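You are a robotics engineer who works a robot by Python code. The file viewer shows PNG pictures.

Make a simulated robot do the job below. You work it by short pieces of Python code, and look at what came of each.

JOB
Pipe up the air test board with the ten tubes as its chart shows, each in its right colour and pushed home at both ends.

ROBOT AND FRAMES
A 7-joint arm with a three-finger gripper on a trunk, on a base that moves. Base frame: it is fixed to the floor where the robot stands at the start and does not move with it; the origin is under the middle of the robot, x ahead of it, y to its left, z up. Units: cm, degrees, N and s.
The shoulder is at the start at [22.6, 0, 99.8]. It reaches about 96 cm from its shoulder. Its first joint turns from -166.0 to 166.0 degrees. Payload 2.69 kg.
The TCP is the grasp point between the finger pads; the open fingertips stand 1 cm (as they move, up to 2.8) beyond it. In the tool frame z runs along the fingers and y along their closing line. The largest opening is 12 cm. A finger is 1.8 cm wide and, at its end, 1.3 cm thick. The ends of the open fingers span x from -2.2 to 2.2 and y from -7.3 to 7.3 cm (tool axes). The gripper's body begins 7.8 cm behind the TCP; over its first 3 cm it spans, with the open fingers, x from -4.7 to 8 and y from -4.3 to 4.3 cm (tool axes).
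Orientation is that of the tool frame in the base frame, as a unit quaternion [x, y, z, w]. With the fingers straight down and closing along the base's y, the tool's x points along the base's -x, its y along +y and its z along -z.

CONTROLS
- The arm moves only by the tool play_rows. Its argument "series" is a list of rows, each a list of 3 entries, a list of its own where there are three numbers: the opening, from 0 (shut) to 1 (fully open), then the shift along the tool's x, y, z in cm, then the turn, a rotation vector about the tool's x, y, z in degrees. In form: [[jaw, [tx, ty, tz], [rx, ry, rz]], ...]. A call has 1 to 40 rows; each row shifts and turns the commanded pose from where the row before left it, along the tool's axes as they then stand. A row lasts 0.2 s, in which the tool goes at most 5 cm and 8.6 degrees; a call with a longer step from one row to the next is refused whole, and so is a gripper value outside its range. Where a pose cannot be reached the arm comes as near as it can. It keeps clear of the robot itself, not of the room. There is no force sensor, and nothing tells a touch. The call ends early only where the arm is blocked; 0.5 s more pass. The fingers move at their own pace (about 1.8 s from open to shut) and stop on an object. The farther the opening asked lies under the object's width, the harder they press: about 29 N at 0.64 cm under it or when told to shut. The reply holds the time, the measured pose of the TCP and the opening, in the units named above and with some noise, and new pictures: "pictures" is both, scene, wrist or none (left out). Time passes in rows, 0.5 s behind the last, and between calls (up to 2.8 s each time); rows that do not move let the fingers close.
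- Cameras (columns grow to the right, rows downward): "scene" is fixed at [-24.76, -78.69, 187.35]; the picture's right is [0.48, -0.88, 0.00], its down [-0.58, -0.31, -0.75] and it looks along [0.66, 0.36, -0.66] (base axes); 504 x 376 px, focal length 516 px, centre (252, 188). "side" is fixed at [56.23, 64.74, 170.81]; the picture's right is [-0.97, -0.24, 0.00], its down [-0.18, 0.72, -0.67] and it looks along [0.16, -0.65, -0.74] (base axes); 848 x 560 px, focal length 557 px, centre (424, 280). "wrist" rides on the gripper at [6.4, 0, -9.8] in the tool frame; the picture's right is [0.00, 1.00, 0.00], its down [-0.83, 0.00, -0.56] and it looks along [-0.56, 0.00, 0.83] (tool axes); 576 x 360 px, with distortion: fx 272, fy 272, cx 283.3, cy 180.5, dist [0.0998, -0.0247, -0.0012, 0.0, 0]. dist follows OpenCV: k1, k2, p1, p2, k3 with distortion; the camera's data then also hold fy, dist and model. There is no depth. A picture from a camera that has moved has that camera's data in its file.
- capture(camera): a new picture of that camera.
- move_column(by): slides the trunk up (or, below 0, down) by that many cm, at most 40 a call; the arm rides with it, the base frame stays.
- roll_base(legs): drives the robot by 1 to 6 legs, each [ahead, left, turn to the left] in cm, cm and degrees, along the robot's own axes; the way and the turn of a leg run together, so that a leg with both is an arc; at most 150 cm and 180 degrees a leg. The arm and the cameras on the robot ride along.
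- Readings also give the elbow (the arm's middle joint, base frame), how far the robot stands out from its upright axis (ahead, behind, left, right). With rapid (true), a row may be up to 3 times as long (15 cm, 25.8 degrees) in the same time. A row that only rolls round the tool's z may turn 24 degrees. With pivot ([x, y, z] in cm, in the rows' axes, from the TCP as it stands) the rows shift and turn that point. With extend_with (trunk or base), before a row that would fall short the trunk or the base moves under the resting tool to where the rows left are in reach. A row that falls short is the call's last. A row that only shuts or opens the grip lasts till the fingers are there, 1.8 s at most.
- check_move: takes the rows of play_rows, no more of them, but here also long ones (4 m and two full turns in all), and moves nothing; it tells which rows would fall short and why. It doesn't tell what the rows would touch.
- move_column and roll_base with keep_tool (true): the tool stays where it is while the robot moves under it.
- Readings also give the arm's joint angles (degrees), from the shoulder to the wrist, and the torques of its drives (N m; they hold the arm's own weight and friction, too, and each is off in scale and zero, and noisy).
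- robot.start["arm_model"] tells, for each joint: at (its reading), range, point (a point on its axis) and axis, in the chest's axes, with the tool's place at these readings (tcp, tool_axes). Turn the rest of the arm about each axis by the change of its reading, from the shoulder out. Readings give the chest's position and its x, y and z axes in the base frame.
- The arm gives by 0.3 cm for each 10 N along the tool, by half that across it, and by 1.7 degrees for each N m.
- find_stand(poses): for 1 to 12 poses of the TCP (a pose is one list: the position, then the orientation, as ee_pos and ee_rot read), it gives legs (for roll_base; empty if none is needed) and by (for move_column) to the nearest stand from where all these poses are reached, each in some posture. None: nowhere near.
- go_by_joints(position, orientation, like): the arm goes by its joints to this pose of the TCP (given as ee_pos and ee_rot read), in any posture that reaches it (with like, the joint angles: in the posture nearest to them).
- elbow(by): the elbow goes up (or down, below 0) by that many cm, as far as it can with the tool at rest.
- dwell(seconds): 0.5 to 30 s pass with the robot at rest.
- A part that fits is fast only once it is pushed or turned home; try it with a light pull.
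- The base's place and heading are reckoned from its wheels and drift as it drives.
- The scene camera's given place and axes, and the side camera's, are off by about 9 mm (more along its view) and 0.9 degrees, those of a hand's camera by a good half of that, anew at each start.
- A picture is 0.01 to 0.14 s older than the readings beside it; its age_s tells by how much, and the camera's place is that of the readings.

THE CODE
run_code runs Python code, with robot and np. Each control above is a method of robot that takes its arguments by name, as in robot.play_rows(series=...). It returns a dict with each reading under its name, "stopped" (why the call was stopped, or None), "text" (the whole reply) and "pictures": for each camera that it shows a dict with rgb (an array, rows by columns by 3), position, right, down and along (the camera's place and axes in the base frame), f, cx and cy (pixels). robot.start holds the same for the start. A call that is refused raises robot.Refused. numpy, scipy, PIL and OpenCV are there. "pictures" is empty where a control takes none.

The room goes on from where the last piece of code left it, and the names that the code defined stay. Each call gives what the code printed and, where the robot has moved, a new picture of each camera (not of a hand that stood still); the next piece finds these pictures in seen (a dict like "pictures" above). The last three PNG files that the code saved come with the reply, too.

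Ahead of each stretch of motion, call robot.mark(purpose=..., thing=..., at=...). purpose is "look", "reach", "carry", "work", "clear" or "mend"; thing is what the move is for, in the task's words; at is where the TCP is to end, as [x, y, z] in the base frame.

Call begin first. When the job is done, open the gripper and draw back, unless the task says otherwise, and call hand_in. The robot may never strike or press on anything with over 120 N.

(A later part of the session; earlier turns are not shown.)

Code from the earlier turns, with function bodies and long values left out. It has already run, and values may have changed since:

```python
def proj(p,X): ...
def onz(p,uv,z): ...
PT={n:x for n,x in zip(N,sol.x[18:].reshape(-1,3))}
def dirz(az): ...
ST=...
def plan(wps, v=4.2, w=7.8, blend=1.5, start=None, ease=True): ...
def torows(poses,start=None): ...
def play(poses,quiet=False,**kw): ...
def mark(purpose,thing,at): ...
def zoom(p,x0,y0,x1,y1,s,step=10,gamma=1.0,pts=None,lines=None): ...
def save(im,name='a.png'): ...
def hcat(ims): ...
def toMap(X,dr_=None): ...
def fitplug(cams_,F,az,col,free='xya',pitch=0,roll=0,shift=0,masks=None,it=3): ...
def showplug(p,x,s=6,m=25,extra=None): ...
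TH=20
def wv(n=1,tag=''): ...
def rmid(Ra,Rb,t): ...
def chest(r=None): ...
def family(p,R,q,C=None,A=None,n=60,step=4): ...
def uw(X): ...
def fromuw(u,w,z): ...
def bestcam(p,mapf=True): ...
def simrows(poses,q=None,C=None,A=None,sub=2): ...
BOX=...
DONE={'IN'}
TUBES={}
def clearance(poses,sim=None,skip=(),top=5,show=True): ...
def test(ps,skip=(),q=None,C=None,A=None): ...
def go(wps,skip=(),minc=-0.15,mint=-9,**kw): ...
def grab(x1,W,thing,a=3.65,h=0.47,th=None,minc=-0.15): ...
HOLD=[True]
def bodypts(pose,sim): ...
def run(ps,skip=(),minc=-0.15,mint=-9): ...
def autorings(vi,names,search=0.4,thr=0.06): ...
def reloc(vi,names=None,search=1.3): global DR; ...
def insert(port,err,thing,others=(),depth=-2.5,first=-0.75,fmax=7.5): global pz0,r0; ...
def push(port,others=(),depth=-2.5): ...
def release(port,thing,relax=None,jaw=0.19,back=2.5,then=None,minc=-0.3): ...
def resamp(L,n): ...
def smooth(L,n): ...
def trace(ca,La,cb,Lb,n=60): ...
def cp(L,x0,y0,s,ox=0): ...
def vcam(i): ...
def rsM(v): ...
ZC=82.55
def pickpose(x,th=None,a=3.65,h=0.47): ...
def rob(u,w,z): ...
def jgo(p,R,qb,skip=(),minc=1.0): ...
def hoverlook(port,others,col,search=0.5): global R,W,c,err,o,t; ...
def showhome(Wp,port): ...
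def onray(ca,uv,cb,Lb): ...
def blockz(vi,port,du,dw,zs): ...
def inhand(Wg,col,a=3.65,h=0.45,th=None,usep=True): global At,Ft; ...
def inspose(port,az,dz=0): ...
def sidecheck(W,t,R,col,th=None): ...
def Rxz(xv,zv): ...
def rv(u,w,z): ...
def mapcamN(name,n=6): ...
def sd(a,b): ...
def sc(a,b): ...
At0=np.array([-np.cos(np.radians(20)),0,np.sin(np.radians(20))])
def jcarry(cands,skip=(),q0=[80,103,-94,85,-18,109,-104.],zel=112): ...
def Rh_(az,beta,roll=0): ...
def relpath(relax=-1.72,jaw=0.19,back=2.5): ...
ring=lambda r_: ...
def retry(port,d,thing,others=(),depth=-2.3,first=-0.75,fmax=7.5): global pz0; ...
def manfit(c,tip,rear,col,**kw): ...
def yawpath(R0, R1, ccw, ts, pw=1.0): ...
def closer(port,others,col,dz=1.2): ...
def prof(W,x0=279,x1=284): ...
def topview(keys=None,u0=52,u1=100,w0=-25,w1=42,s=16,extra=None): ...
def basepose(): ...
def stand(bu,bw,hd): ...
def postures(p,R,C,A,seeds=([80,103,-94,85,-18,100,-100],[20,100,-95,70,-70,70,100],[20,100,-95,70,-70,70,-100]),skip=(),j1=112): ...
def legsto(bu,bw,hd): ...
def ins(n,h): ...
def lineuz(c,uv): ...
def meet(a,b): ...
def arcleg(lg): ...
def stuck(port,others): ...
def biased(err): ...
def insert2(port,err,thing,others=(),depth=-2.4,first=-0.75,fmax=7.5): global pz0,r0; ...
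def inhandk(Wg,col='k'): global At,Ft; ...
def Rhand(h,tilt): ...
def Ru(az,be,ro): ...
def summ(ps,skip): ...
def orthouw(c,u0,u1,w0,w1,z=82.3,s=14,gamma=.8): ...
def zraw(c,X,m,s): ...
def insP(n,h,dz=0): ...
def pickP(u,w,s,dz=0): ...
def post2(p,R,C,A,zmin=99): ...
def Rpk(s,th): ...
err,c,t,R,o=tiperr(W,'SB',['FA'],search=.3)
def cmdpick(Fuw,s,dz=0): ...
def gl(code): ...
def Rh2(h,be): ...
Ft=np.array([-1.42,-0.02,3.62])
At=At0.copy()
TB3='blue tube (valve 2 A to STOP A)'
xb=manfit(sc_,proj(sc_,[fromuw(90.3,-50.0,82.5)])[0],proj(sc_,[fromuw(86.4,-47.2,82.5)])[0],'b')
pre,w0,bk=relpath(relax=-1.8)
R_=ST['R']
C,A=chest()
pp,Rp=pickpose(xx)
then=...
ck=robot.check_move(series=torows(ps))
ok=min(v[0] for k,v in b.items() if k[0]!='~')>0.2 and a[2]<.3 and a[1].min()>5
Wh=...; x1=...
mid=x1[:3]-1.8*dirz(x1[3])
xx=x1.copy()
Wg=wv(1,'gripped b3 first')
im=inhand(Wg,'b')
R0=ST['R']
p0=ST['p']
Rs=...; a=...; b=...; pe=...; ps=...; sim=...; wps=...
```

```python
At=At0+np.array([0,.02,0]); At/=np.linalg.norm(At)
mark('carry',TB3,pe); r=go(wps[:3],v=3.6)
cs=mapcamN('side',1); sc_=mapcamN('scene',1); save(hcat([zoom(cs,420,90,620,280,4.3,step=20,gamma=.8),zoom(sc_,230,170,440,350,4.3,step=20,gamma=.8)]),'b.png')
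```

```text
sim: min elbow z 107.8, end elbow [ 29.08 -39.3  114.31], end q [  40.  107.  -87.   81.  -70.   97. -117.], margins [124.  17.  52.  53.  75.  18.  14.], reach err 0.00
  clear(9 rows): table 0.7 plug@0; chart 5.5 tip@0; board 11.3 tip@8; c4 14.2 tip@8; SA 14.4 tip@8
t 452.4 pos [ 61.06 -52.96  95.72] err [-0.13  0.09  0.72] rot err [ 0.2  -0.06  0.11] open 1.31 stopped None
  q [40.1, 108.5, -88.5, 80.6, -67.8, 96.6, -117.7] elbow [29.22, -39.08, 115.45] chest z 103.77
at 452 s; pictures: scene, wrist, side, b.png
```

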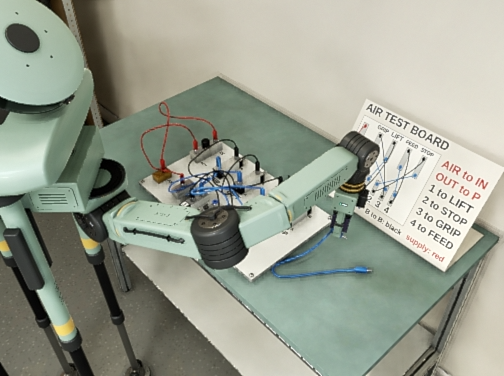

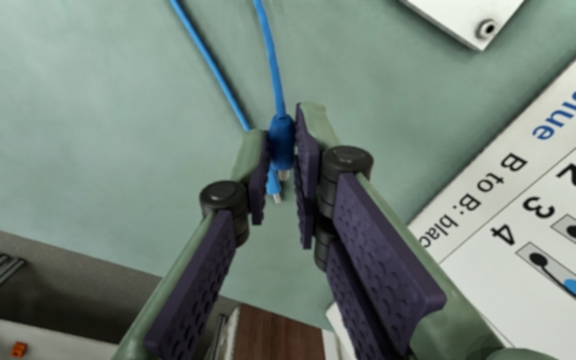

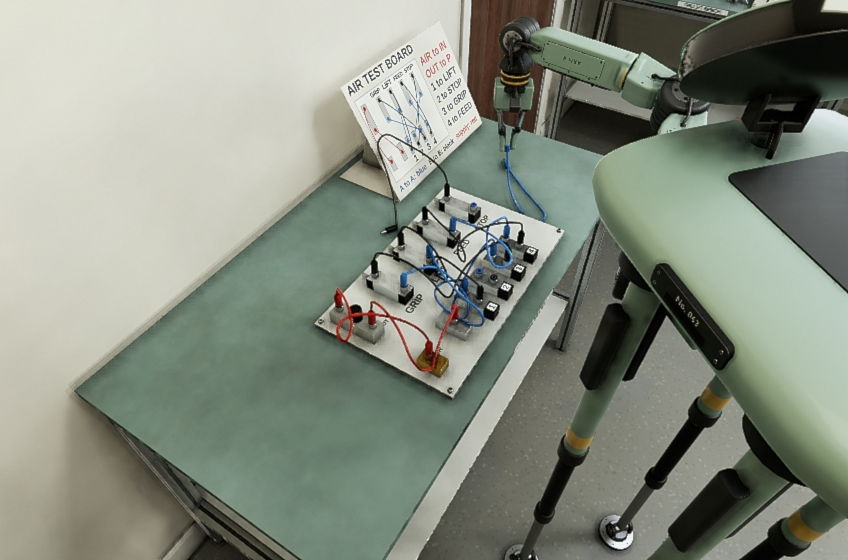

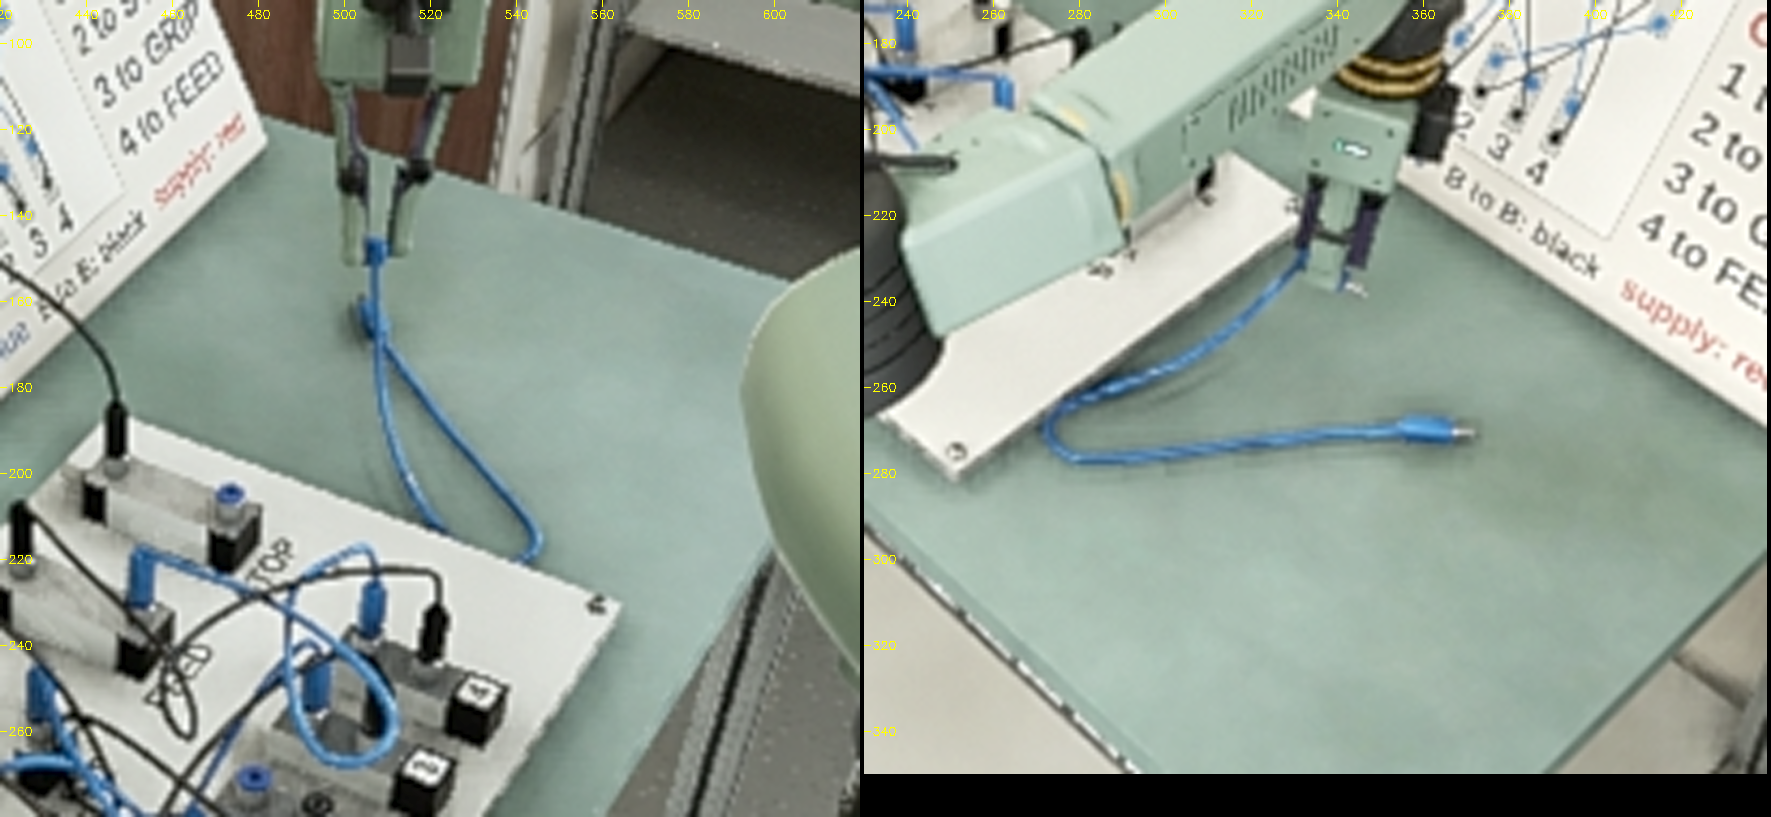

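```python
pe,Re=insP('SA',88,2.2); pe=pe+rv(.2,.15,-.4); R1=ST['R']
r=go([(rob(75,-20,94.5),rmid(R1,Re,.7)),(pe,Re)],skip=['SA'],v=3.6)
hoverlook('SA',['2A'],'b')
cs=mapcamN('side',2); sc_=mapcamN('scene',2); save(hcat([zoom(cs,420,110,620,300,4.3,step=20,gamma=.8),zoom(sc_,200,160,410,340,4.3,step=20,gamma=.8)]),'b.png')
```

```text
sim: min elbow z 103.1, end elbow [ 26.93 -40.57 103.14], end q [ 43.  89. -93.  79. -20.  94. -93.], margins [121.  17.  54.  67.  97.  13.  55.], reach err 0.00
  clear(11 rows): c4 3.4 plug@10; SB 4.4 tip@10; ~k2 4.9 tip@10; board 6.1 plug@10; table 7.3 plug@10
t 455.1 pos [ 65.6  -39.32  93.82] err [-0.08 -0.07  0.6 ] rot err [-0.18 -0.07  0.02] open 1.31 stopped None
  q [43.1, 85.2, -87.1, 78.6, -25.2, 95.4, -88.9] elbow [26.85, -40.14, 100.77] chest z 103.77
  view 125 over SA cam-cmd [-0.13 -0.31  0.34] [-0.16 -0.11 -0.12]
  ring SA [281.07 197.22] 0.007  ring 2A [166.87  58.17] 0.032
  pnp [ 0.01  0.05  0.1   0.03 -0.    0.03] 0.03 tip-port (u,w,z) [ 0.19 -0.14  2.24] axis [ 0. -0. -1.]
at 455 s; pictures: scene, wrist, side, a.png, b.png
```

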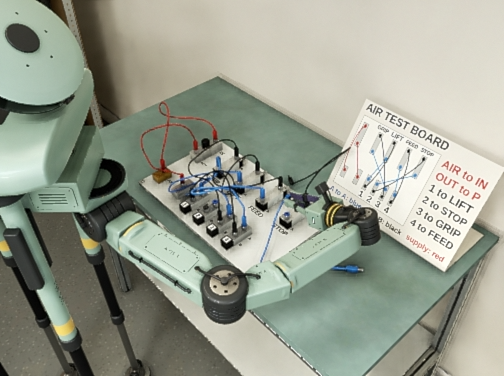

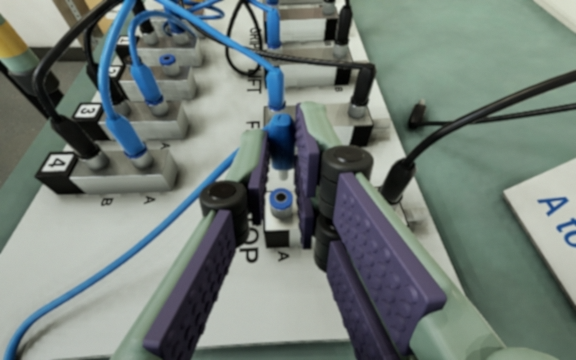

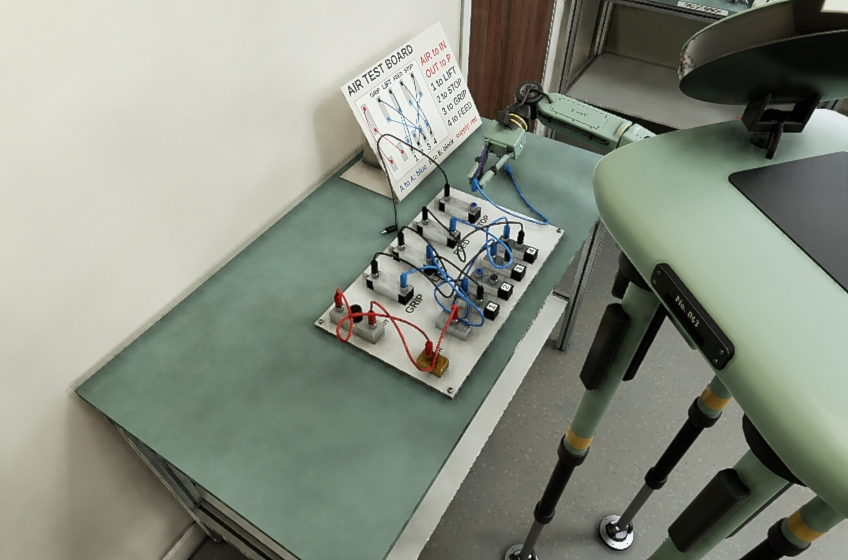

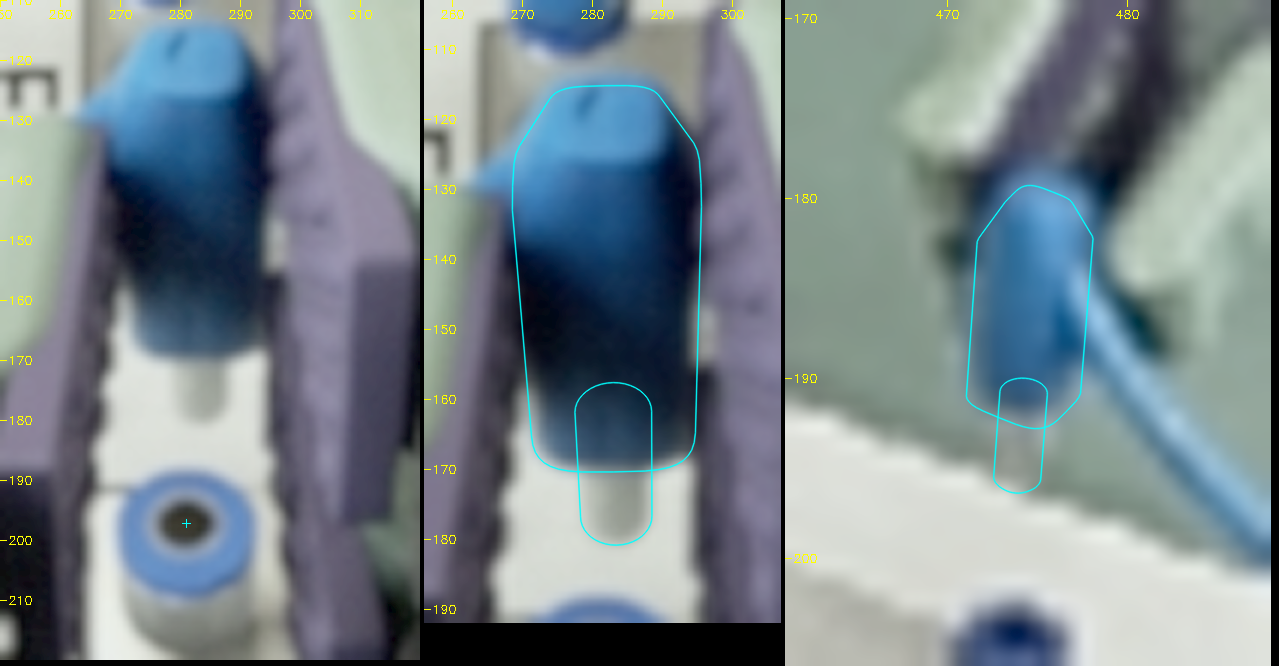

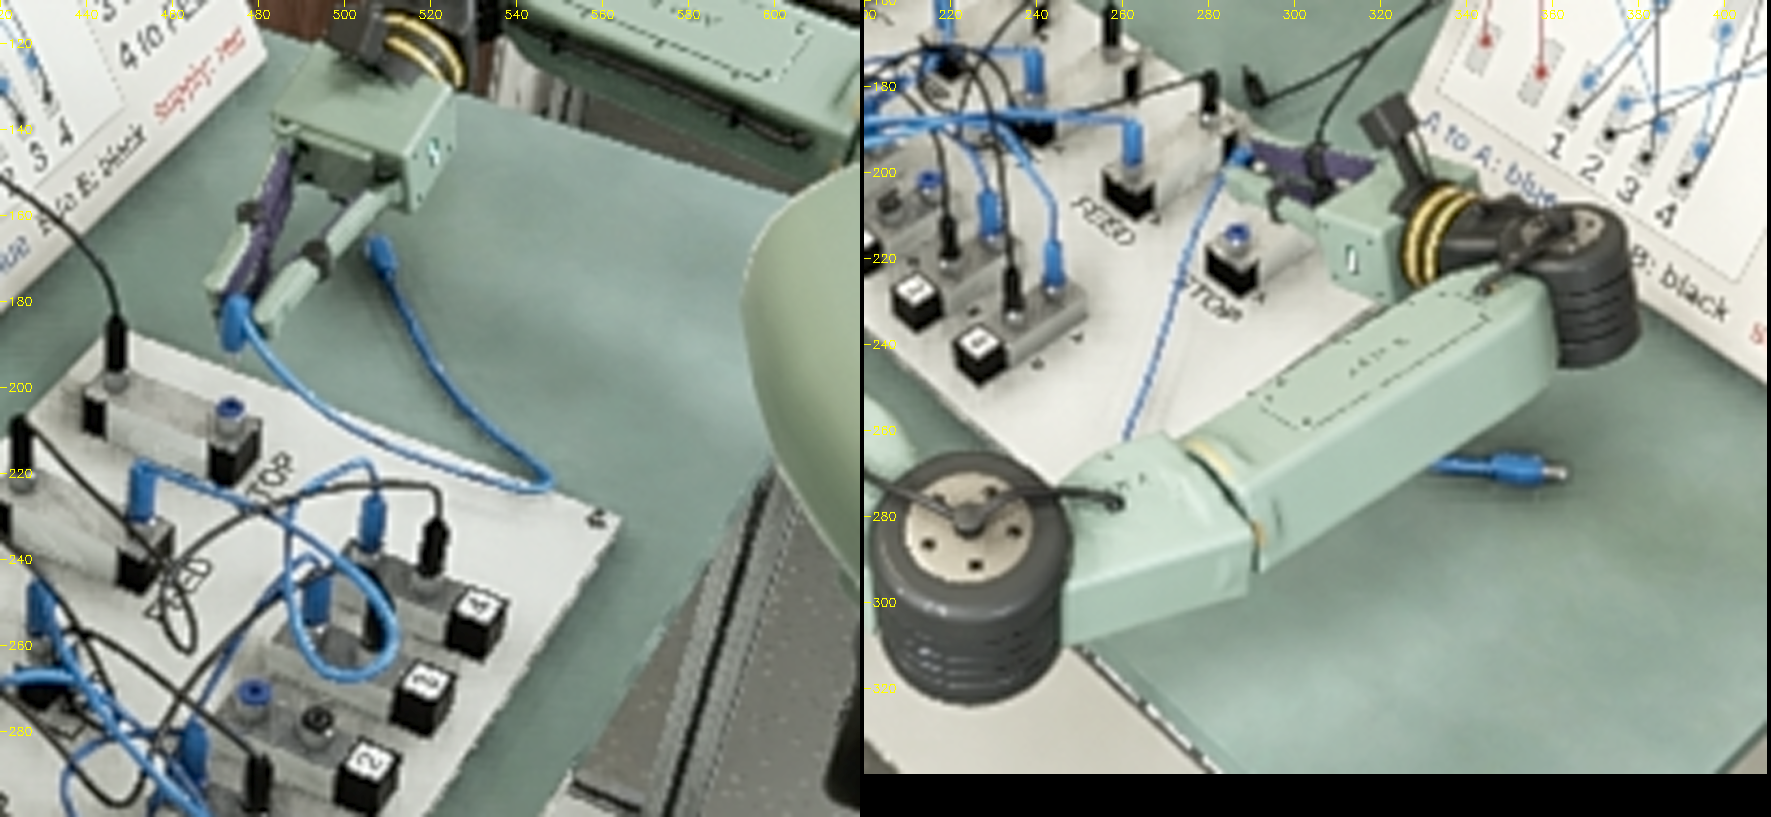

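```python
Wp=insert('SA',biased(err),TB3,depth=-2.6); showhome(Wp,'SA')
cs=mapcamN('side',4); sc_=mapcamN('scene',4); save(hcat([zoom(cs,420,110,620,300,4.3,step=20,gamma=.8),zoom(sc_,200,160,410,340,4.3,step=20,gamma=.8)]),'b.png')
```

```text
entered: F [ 1.29  2.5  -4.51] err [ 0.04 -0.05  0.67] open 1.31
  pushed: F [ -0.82   5.25 -21.47] err [-0.06 -0.2   1.57] open 1.31
  view 126 home SA cam-cmd [-0.15 -0.41  1.42] [ 0.74 -0.84 -0.1 ]
at 458 s; pictures: scene, wrist, side, a.png, b.png
```

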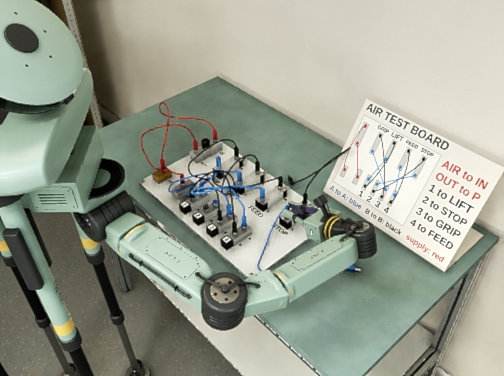

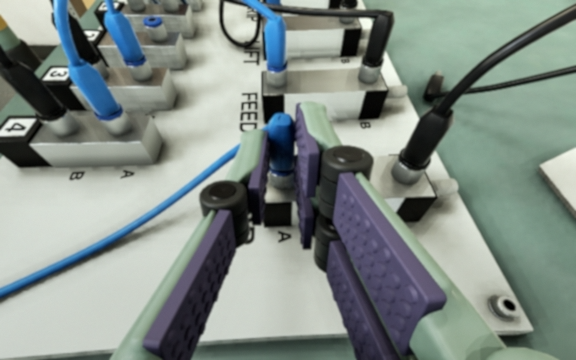

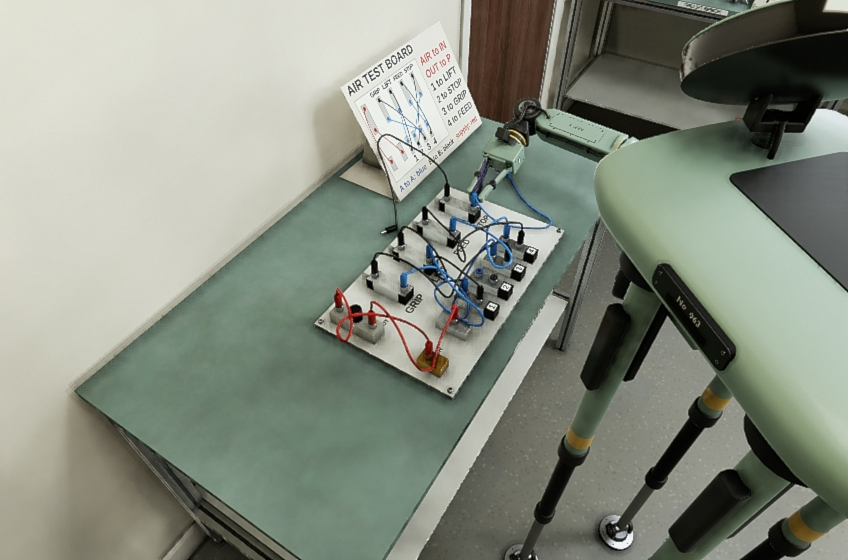

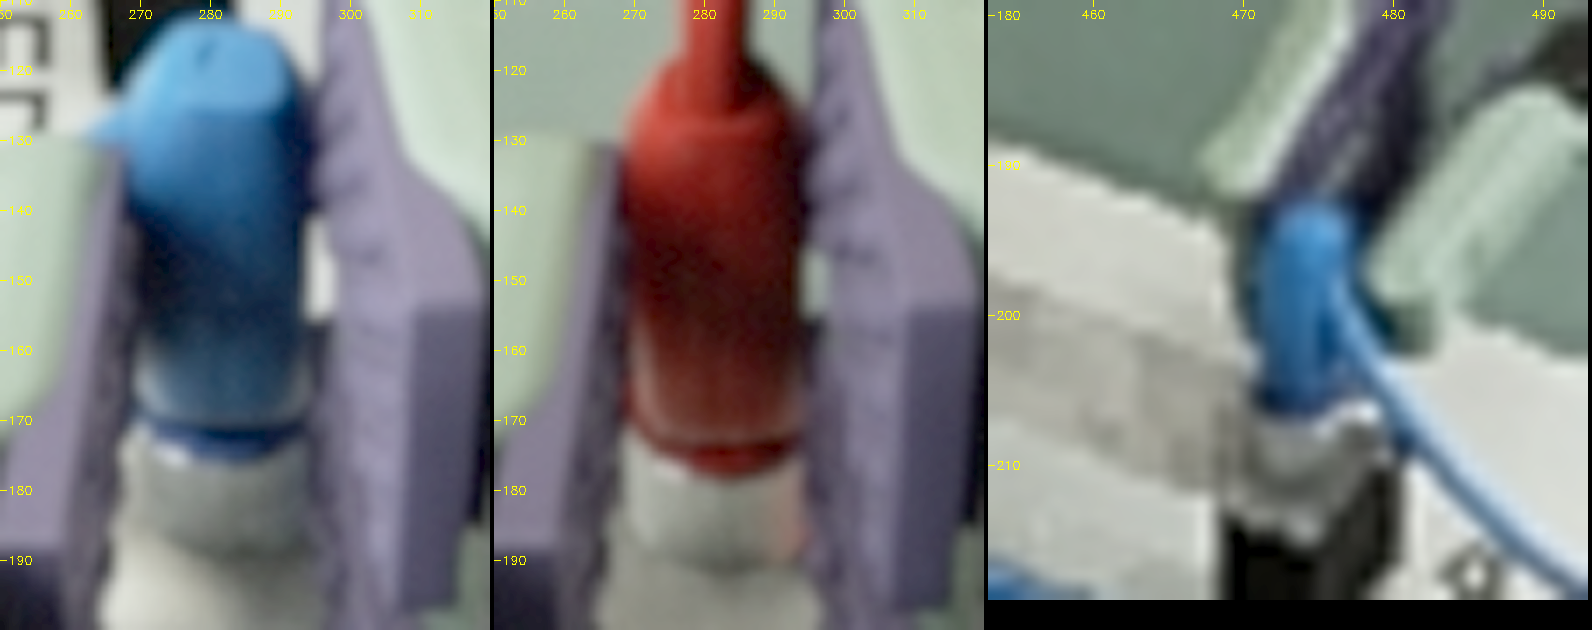

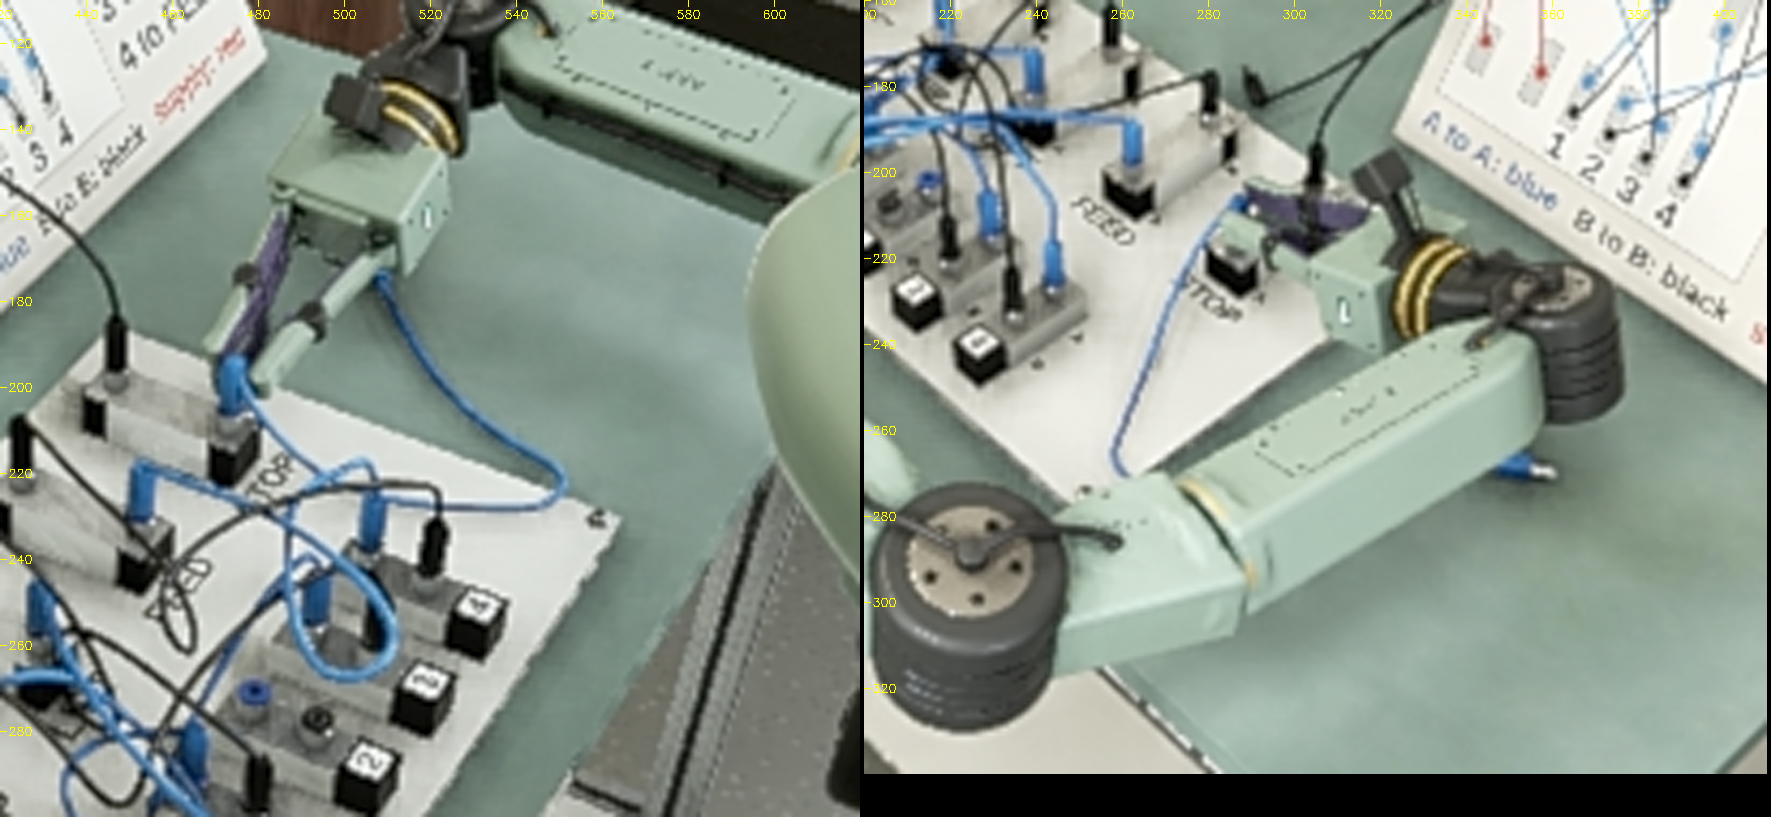

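```python
a_t=uw(onz(sc_,np.array([361.3,269.8]),82.5)); print(a_t)
Fe=a_t[:2]-1.45*np.array([np.cos(np.radians(-52)),np.sin(np.radians(-52))]); xb=np.r_[fromuw(Fe[0],Fe[1],ZC),-52-18.69,0,0]
pp,Rp=pickpose(xb); pre,w0,bk=relpath(relax=-1.8); R_=ST['R']
Rs=yawpath(R_,Rp,True,[.2,.7],pw=.8)
then=[(w0[0]+bk*2+[0,0,3.5],Rs[0],.22),(pp+[0,0,8.5]+rv(0,3,0),Rs[1]),(pp+[0,0,2.6],Rp)]
DONE.add('SA'); HOLD[0]=False
ps=pre+plan([w0]+then,start=pre[-1],v=3.8,blend=1.0)
sim,a,b=test(ps,skip=['SA']); b2_=clearance(ps[4:],sim[4:],top=7)
assert min(v[0] for k,v in b.items() if k[0]!='~')>-.1 and a[2]<.3 and min(v[0] for k,v in b2_.items() if k[0]!='~')>1
mark('reach',TB3,pp); r=play(ps)
Wh=wv(1,'over b3 second'); cb=bestcam(Wh)
x1,e_,E=fitplug([cb],xb[:3],xb[3],'b',shift=14); print(x1,uw(x1[:3]),e_)
save(showplug(cb,x1,6,25),'a.png')
```

```text
[ 79.46 -36.01  82.5 ]
  sim: min elbow z 98.5, end elbow [ 22.95 -38.4  113.25], end q [  50.  105.  -93.  102.  -93.   74. -116.], margins [114.  15.  54.  45.  71.  14.  55.], reach err 0.00
  clear(18 rows): c4 0.3 tip@1; table 2.7 tip@17; board 3.0 tip@0; SB 3.9 tip@1; ~k2 4.4 tip@1
  clear(14 rows): SA 2.5 tip@0; table 2.7 tip@13; c4 4.1 tip@0; SB 5.0 tip@0; ~k2 5.5 tip@0; board 5.6 tip@0; v4 10.9 tip@0
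t 462.1 pos [ 60.04 -56.61  88.6 ] err [0.17 0.08 0.58] rot err [-0.05  0.14  0.23] open 2.73 stopped None
  q [49.9, 107.4, -94.3, 101.7, -91.8, 73.1, -116.4] elbow [23.27, -38.16, 114.38] chest z 103.85
  view 127 over b3 second cam-cmd [0.11 0.05 0.57] [-0.02  0.11  0.23]
[ 63.05 -56.79  82.55 -81.97   0.     0.  ] [ 77.92 -33.59  82.55] 0.3807729764765732
at 462 s; pictures: scene, wrist, side, a.png
```

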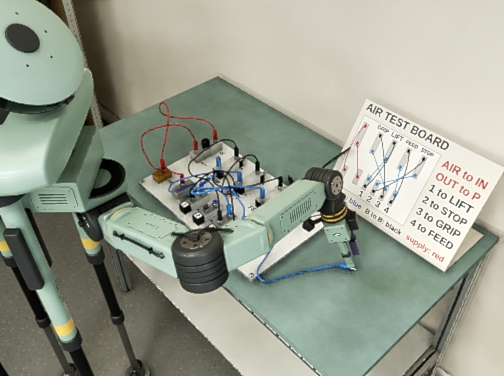

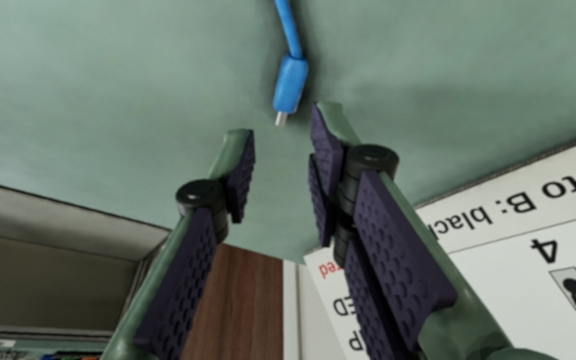

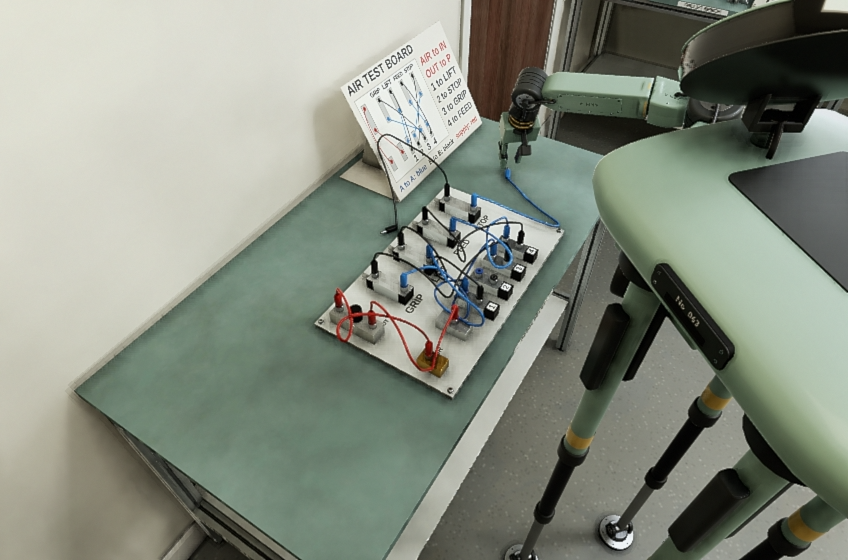

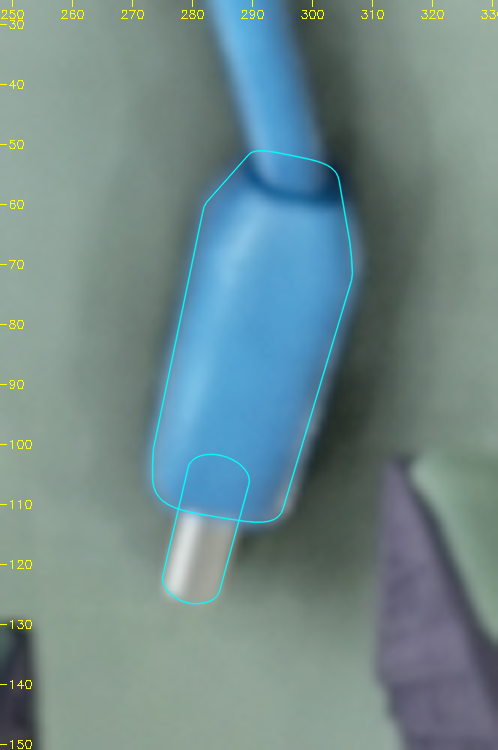

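```python
r=grab(x1,Wh,TB3,minc=-.75)
print(r['opening'])
Wg=wv(1,'grip b3b'); im=inhand(Wg,'b'); print(Ft,At)
save(hcat([im,zoom(Wg,200,80,370,260,4,gamma=.7)]),'a.png')
```

```text
sim: min elbow z 112.7, end elbow [ 24.36 -38.98 112.71], end q [  48.  105.  -97.  104.  -97.   75. -100.], margins [115.  17.  50.  43.  67.  40.  60.], reach err 0.00
  clear(6 rows): table -0.4 tip@5; board 7.8 cam@5; SA 8.5 cam@3; c4 9.2 cam@3; SB 12.8 cam@5
t 463.9 pos [ 60.22 -55.27  85.43] err [ 0.17 -0.04  0.59] rot err [ 0.16 -0.14 -0.01] open 1.32 stopped None
  q [47.5, 106.8, -98.0, 103.9, -95.2, 73.9, -100.0] elbow [24.74, -38.47, 113.74] chest z 103.85
1.32
  view 128 grip b3b cam-cmd [0.14 0.1  0.63] [ 0.12 -0.23 -0.04]
  in hand [-1.36 -0.    3.57] 0.55 pitch free [-1.39  0.    3.58] [-0.16 -3.1 ] 0.54
[-1.42  0.    3.63] [-0.95 -0.    0.31]
at 464 s; pictures: scene, wrist, side, a.png
```

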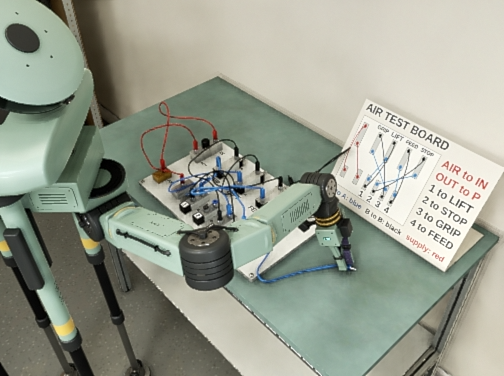

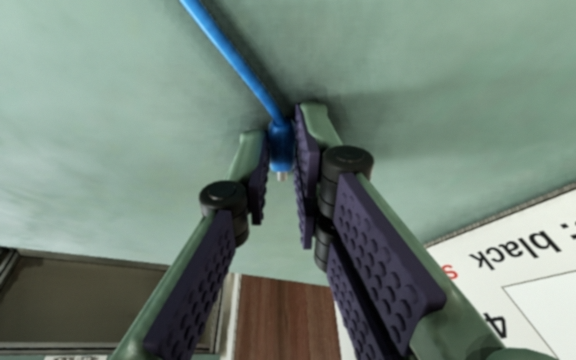

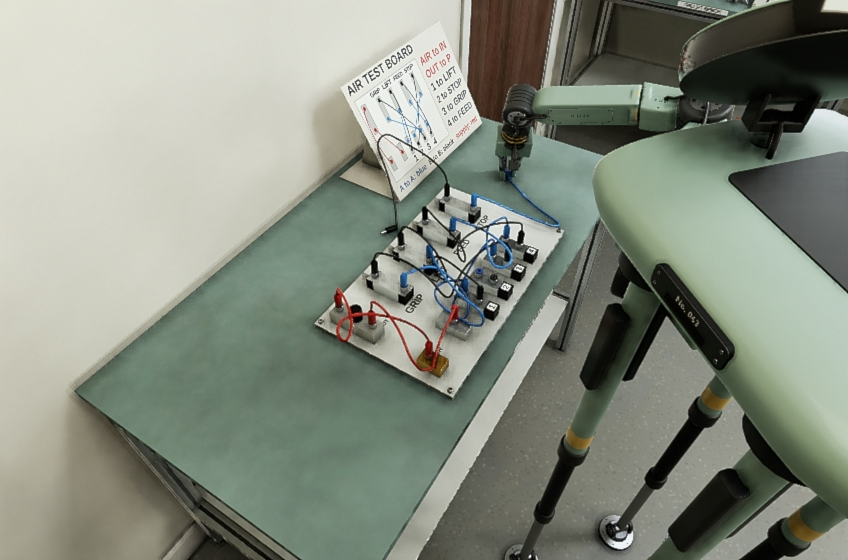

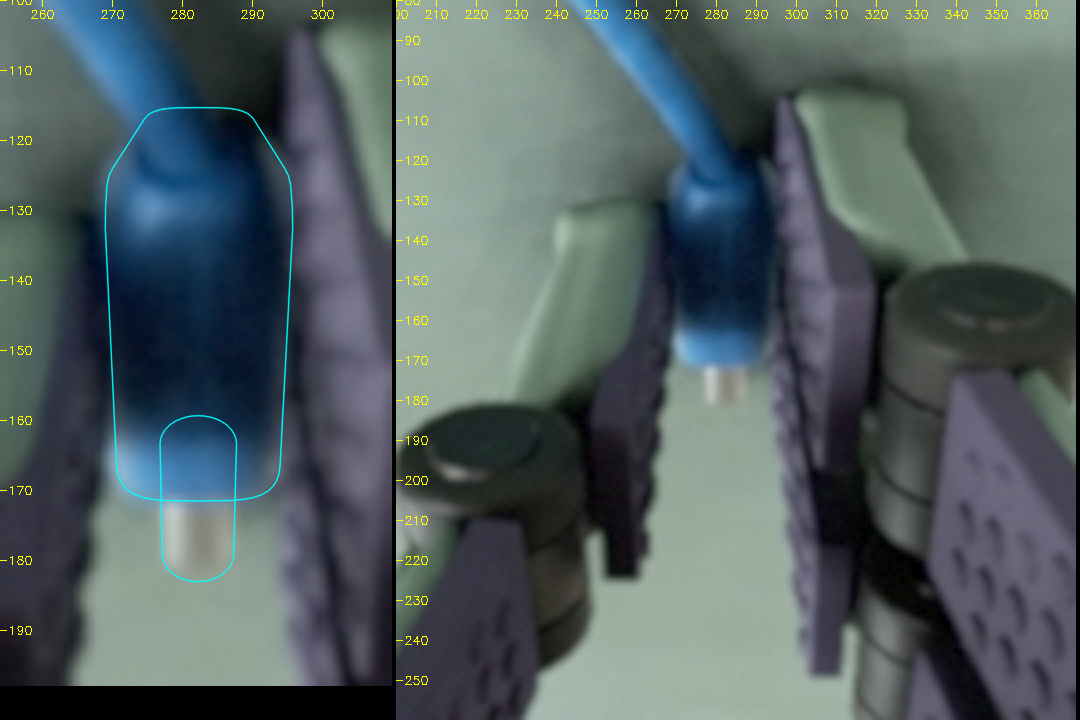

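```python
print(At0,TH,basepose())
Dm=mapcamN('side',6); Sm=mapcamN('scene',6)
u=proj(Dm,PT['2A'])[0]; v=proj(Sm,PT['2A'])[0]
save(hcat([zoom(Dm,u[0]-65,u[1]-70,u[0]+65,u[1]+60,7,gamma=.8),zoom(Sm,v[0]-50,v[1]-50,v[0]+50,v[1]+50,9,gamma=.8)]),'a.png')
for k,T in TUBES.items(): print(k,np.round(T[::max(len(T)//10,1)],0).tolist())
print(BOX)
```

```text
[-0.94  0.    0.34] 20 (np.float64(17.32672380738598), np.float64(21.63121459197156), np.float64(-42.31108488951932))
r1 [[84.0, 29.0, 92.0], [82.0, 30.0, 95.0], [79.0, 32.0, 96.0], [76.0, 35.0, 97.0], [74.0, 37.0, 97.0], [72.0, 41.0, 98.0], [73.0, 40.0, 101.0], [73.0, 36.0, 100.0], [70.0, 34.0, 98.0], [68.0, 32.0, 96.0], [66.0, 30.0, 94.0], [64.0, 29.0, 90.0]]
r2 [[76.0, 29.0, 91.0], [75.0, 30.0, 95.0], [73.0, 31.0, 97.0], [69.0, 33.0, 98.0], [66.0, 35.0, 98.0], [63.0, 37.0, 96.0], [61.0, 36.0, 92.0], [61.0, 34.0, 89.0], [61.0, 31.0, 87.0], [63.0, 27.0, 87.0], [63.0, 23.0, 88.0], [64.0, 20.0, 90.0]]
b2 [[65.0, -0.0, 90.0], [67.0, 3.0, 92.0], [67.0, 7.0, 91.0], [67.0, 11.0, 89.0], [66.0, 14.0, 86.0], [63.0, 14.0, 85.0], [63.0, 12.0, 88.0], [67.0, 12.0, 90.0], [71.0, 12.0, 91.0], [75.0, 15.0, 91.0]]
k3 [[84.0, 18.0, 90.0], [81.0, 17.0, 94.0], [78.0, 17.0, 95.0], [74.0, 16.0, 95.0], [70.0, 16.0, 94.0], [67.0, 17.0, 93.0], [66.0, 15.0, 91.0], [67.0, 12.0, 92.0], [67.0, 8.0, 93.0], [66.0, 4.0, 94.0], [64.0, 1.0, 93.0], [62.0, -0.0, 90.0]]
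b1 [[76.0, 8.0, 90.0], [73.0, 10.0, 90.0], [70.0, 12.0, 90.0], [67.0, 14.0, 90.0], [64.0, 16.0, 90.0], [60.0, 17.0, 90.0], [58.0, 18.0, 88.0], [61.0, 19.0, 86.0], [64.0, 17.0, 86.0], [67.0, 15.0, 87.0], [68.0, 14.0, 88.0], [65.0, 12.0, 90.0]]
k2 [[84.0, -12.0, 91.0], [86.0, -11.0, 94.0], [89.0, -11.0, 97.0], [94.0, -11.0, 99.0], [98.0, -10.0, 99.0], [102.0, -10.0, 99.0], [101.0, -7.0, 95.0], [99.0, -5.0, 92.0], [96.0, -4.0, 88.0], [94.0, -2.0, 85.0]]
b4 [[76.0, -1.0, 91.0], [73.0, -0.0, 92.0], [69.0, 1.0, 94.0], [66.0, 2.0, 95.0], [62.0, 3.0, 95.0], [59.0, 5.0, 94.0], [60.0, 8.0, 93.0], [64.0, 6.0, 93.0], [66.0, 3.0, 94.0], [67.0, -1.0, 95.0], [66.0, -4.0, 94.0], [65.0, -6.0, 90.0]]
k4 [[62.0, -6.0, 90.0], [63.0, -5.0, 94.0], [66.0, -2.0, 95.0], [68.0, 1.0, 95.0], [71.0, 4.0, 95.0], [70.0, 8.0, 93.0], [70.0, 7.0, 91.0], [73.0, 5.0, 90.0], [77.0, 2.0, 90.0], [80.0, 0.0, 90.0]]
{'table': (51.6, 116.5, -55, 68, 78, 81.95), 'wall': (117, 130, -100, 100, 0, 250), 'board': (56, 88.5, -19.5, 33.6, 82, 83.1), 'Pblk': (60, 67, 17.3, 21, 83, 85.4270087023301), 'AIRblk': (59.8, 64.8, 27.3, 30.5, 83, 85.44912705516212), 'reg': (73.8, 86.4, 27.3, 30.4, 83, 86.04671330278487), 'v1': (57, 67.2, 10.515160159010374, 13.715160159010374, 83, 85.4270087023301), 'c1': (74.6, 85.6, 16.13681002266284, 19.13681002266284, 83, 85.84838596213795), 'v2': (57, 67.2, 4.271246334107715, 7.471246334107715, 83, 85.4270087023301), 'c2': (74.6, 85.6, 6.2902492284270135, 9.290249228427014, 83, 85.84838596213795), 'v3': (57, 67.2, -1.9726674907949442, 1.227332509205056, 83, 85.4270087023301), 'c3': (74.6, 85.6, -3.5563115658088122, -0.5563115658088122, 83, 85.84838596213795), 'v4': (57, 67.2, -8.216581315697603, -5.016581315697604, 83, 85.4270087023301), 'c4': (74.6, 85.6, -13.402872360044636, -10.402872360044636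, 83, 85.84838596213795), 'coil1': (57.5, 60.5, 10.791342151826386, 13.591342151826387, 83, 86.1), 'coil2': (57.5, 60.5, 4.543824319710319, 7.343824319710318, 83, 86.1), 'coil3': (57.5, 60.5, -1.7036935124057488, 1.096306487594251, 83, 86.1), 'coil4': (57.5, 60.5, -7.951211344521818, -5.151211344521817, 83, 86.1)}
at 464 s; pictures: a.png
```

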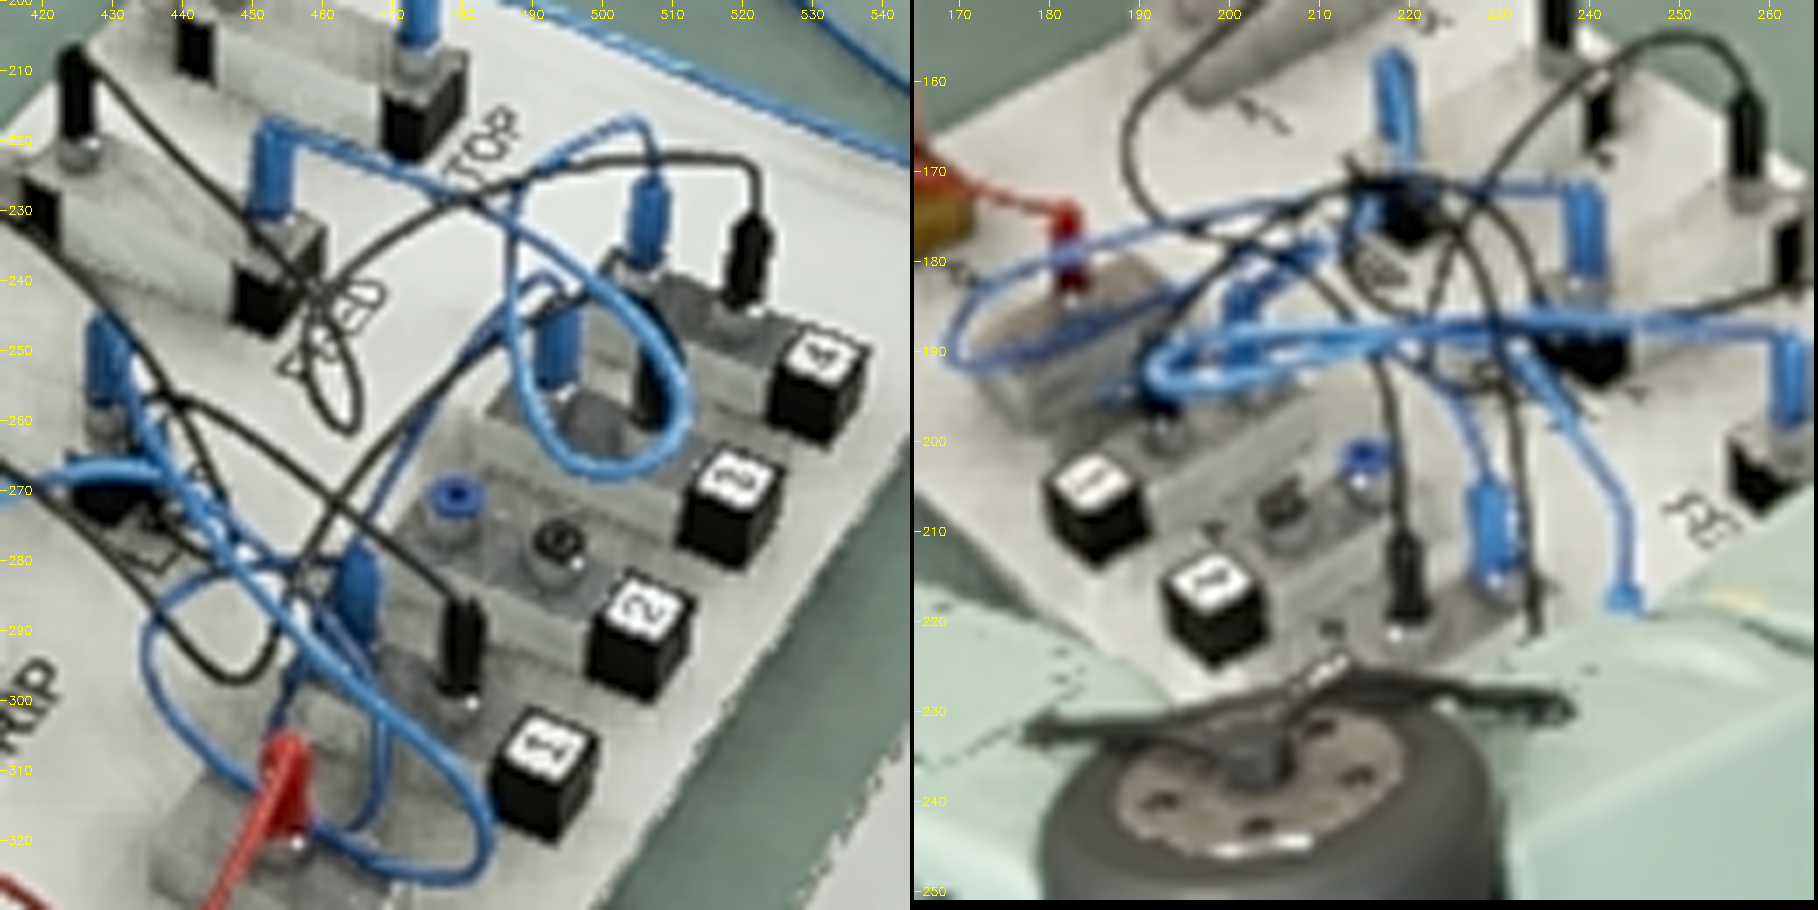

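```python
At=(At+At0)/np.linalg.norm(At+At0)
print({k:v for k,v in ST['last'].items() if k not in('pictures','text')})
pk=np.r_[toMap(rob(93.3,2.6,82.55)),55-18.69,0,0]
for st in [(16.7,41.8,-40),(16,46,-45),(15,50,-50),(15,50,-42),(13,50,-42),(15,54,-50),(13,46,-42),(12,52,-45)]:
    C,A=stand(*st); s=''
    for nm,(p,R) in [('2A h0',insP('2A',0,1.5)),('2A h10',insP('2A',10,1.5)),('2A h20',insP('2A',20,1.5)),('2Apre',(insP('2A',10,1.5)[0]+rv(-11,-2,3),insP('2A',10,1.5)[1])),('2B h10',insP('2B',10,0)),('2B h25',insP('2B',25,0)),('pick',pickpose(pk))]:
        m,q,e=post2(p,R,C,A); s+=' | %s %d z%d'%(nm,m,e[2])
    print(st,s)
```

```text
{'stopped': None, 't': 463.9, 'ee_pos': [60.22, -55.27, 85.43], 'ee_rot': [0.657, 0.734, -0.113, 0.13], 'opening': 1.32, 'joint angles': [47.5, 106.8, -98.0, 103.9, -95.2, 73.9, -100.0], 'joint torques': [-0.14, 18.15, 9.86, -3.58, -0.6, -0.11, 0.01], 'elbow': [24.74, -38.47, 113.74], "joints allow a turn about the tool's z of": [290.0, -70.0], 'trunk travel left (down, up)': [-61.6, -0.3], 'robot x, y, heading': [22.54, 15.0, -62.4], 'stands out': [83.3, 30.6, 30.6, 30.7], 'chest position': [28.17, 3.89, 103.85], 'chest axes': [[0.4671, -0.8842, 0.0], [0.8842, 0.4671, 0.0], [0.0, 0.0, 1.0]]}
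(16.7, 41.8, -40)  | 2A h0 -99 z0 | 2A h10 -99 z0 | 2A h20 6 z121 | 2Apre -8 z80 | 2B h10 -99 z0 | 2B h25 9 z107 | pick 33 z104
(16, 46, -45)  | 2A h0 -99 z0 | 2A h10 4 z114 | 2A h20 12 z86 | 2Apre 4 z80 | 2B h10 3 z114 | 2B h25 15 z82 | pick 33 z106
(15, 50, -50)  | 2A h0 3 z104 | 2A h10 10 z95 | 2A h20 18 z86 | 2Apre 10 z86 | 2B h10 9 z90 | 2B h25 20 z82 | pick 26 z107
(15, 50, -42)  | 2A h0 5 z112 | 2A h10 12 z90 | 2A h20 20 z85 | 2Apre 6 z81 | 2B h10 11 z105 | 2B h25 21 z110 | pick 30 z107
(13, 50, -42)  | 2A h0 6 z108 | 2A h10 13 z92 | 2A h20 22 z85 | 2Apre 10 z81 | 2B h10 12 z88 | 2B h25 24 z110 | pick 20 z106
(15, 54, -50)  | 2A h0 9 z110 | 2A h10 17 z90 | 2A h20 25 z85 | 2Apre 17 z85 | 2B h10 15 z87 | 2B h25 28 z82 | pick 6 z106
(13, 46, -42)  | 2A h0 0 z99 | 2A h10 7 z114 | 2A h20 15 z87 | 2Apre 5 z81 | 2B h10 5 z114 | 2B h25 17 z82 | pick 32 z106
(12, 52, -45)  | 2A h0 9 z116 | 2A h10 17 z92 | 2A h20 25 z86 | 2Apre 13 z86 | 2B h10 15 z89 | 2B h25 27 z82 | pick -99 z0
at 464 s; pictures: none, as the robot has not moved
```

```python
LST=(14.5,51,-46); C,A=stand(*LST)
for h in (10,15,20):
    p,R=insP('2A',h,1.5); m,q,e=post2(p,R,C,A); print(h,uw(toMap(p)),m,q.round(0),e)
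    clearance([(insP('2A',h,dz)[0],R,j) for dz,j in((1.5,0.11),(0,.11),(-1.45,.11),(-1.45,.19))],None,['2A'],top=9)
p,R=insP('2A',18,1.5); m,q,e=post2(p,R,C,A)
for qq,el in family(p,R,q,C,A,step=10,n=9): print(qq.round(0),uw(toMap(el)).round(0))
```

```text
10 [62.43  5.51 92.56] 13.532600953660534 [ 94.  71. -88. 133. -74.  38. -30.] [ 6.28 10.1  92.15]
  clear(4 rows): ~b4 -0.6 link@0; ~k3 0.0 tip@0; v2 0.1 plug@2; ~b2 0.5 tip@1; 2B 0.6 tip@2; 3B 1.5 knuckle@3; coil2 1.8 tip@2; coil3 2.2 knuckle@3; board 2.5 plug@3
15 [62.48  5.26 92.56] 17.515522807832355 [ 91.  63. -83. 129. -72.  49. -35.] [ 8.63 10.2  88.11]
  clear(4 rows): ~b4 -0.6 link@0; ~k3 0.0 tip@0; v2 0.1 plug@2; ~b2 0.4 tip@1; 2B 0.8 tip@2; 3B 1.0 knuckle@3; coil2 1.9 tip@2; coil3 2.0 knuckle@3; v3 2.4 tip@3
20 [62.56  5.01 92.56] 21.600096340228205 [ 88.  58. -79. 125. -70.  57. -39.] [11.04  9.95 85.61]
  clear(4 rows): ~b4 -0.5 knuckle@0; ~k3 0.0 tip@0; v2 0.1 plug@2; ~b2 0.3 tip@1; 3B 0.6 knuckle@3; 2B 1.1 tip@2; coil3 1.9 knuckle@3; coil2 2.1 tip@2; v3 2.3 tip@3
[  89.   99. -100.  127.  -15.   26.  -82.] [  7.   7. 109.]
[ 90.  96. -99. 127. -22.  27. -75.] [  7.   7. 107.]
[ 90.  93. -97. 127. -29.  29. -69.] [  7.   7. 105.]
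[ 90.  89. -96. 127. -36.  30. -63.] [  6.   7. 103.]
[ 91.  85. -94. 127. -43.  33. -58.] [  6.   8. 101.]
[ 91.  81. -92. 127. -49.  36. -53.] [ 7.  8. 98.]
[ 91.  76. -89. 127. -55.  40. -48.] [ 7.  8. 95.]
[ 91.  71. -87. 127. -61.  44. -44.] [ 8.  9. 93.]
[ 90.  66. -84. 127. -66.  49. -41.] [ 9.  9. 89.]
[ 89.  60. -81. 127. -70.  54. -38.] [10. 10. 86.]
[ 88.  55. -77. 127. -74.  60. -36.] [12. 11. 84.]
[ 86.  49. -73. 127. -78.  65. -34.] [14. 12. 81.]
[ 84.  44. -68. 127. -81.  71. -33.] [16. 13. 79.]
[ 80.  39. -63. 127. -84.  76. -32.] [19. 14. 77.]
[ 76.  34. -57. 127. -87.  81. -32.] [21. 15. 75.]
[ 71.  31. -51. 127. -89.  85. -32.] [23. 15. 74.]
[ 66.  28. -44. 127. -91.  89. -32.] [25. 16. 73.]
[ 60.  26. -38. 127. -93.  93. -32.] [27. 17. 73.]
[ 54.  24. -31. 127. -94.  96. -32.] [29. 17. 72.]
at 464 s; pictures: none, as the robot has not moved
```

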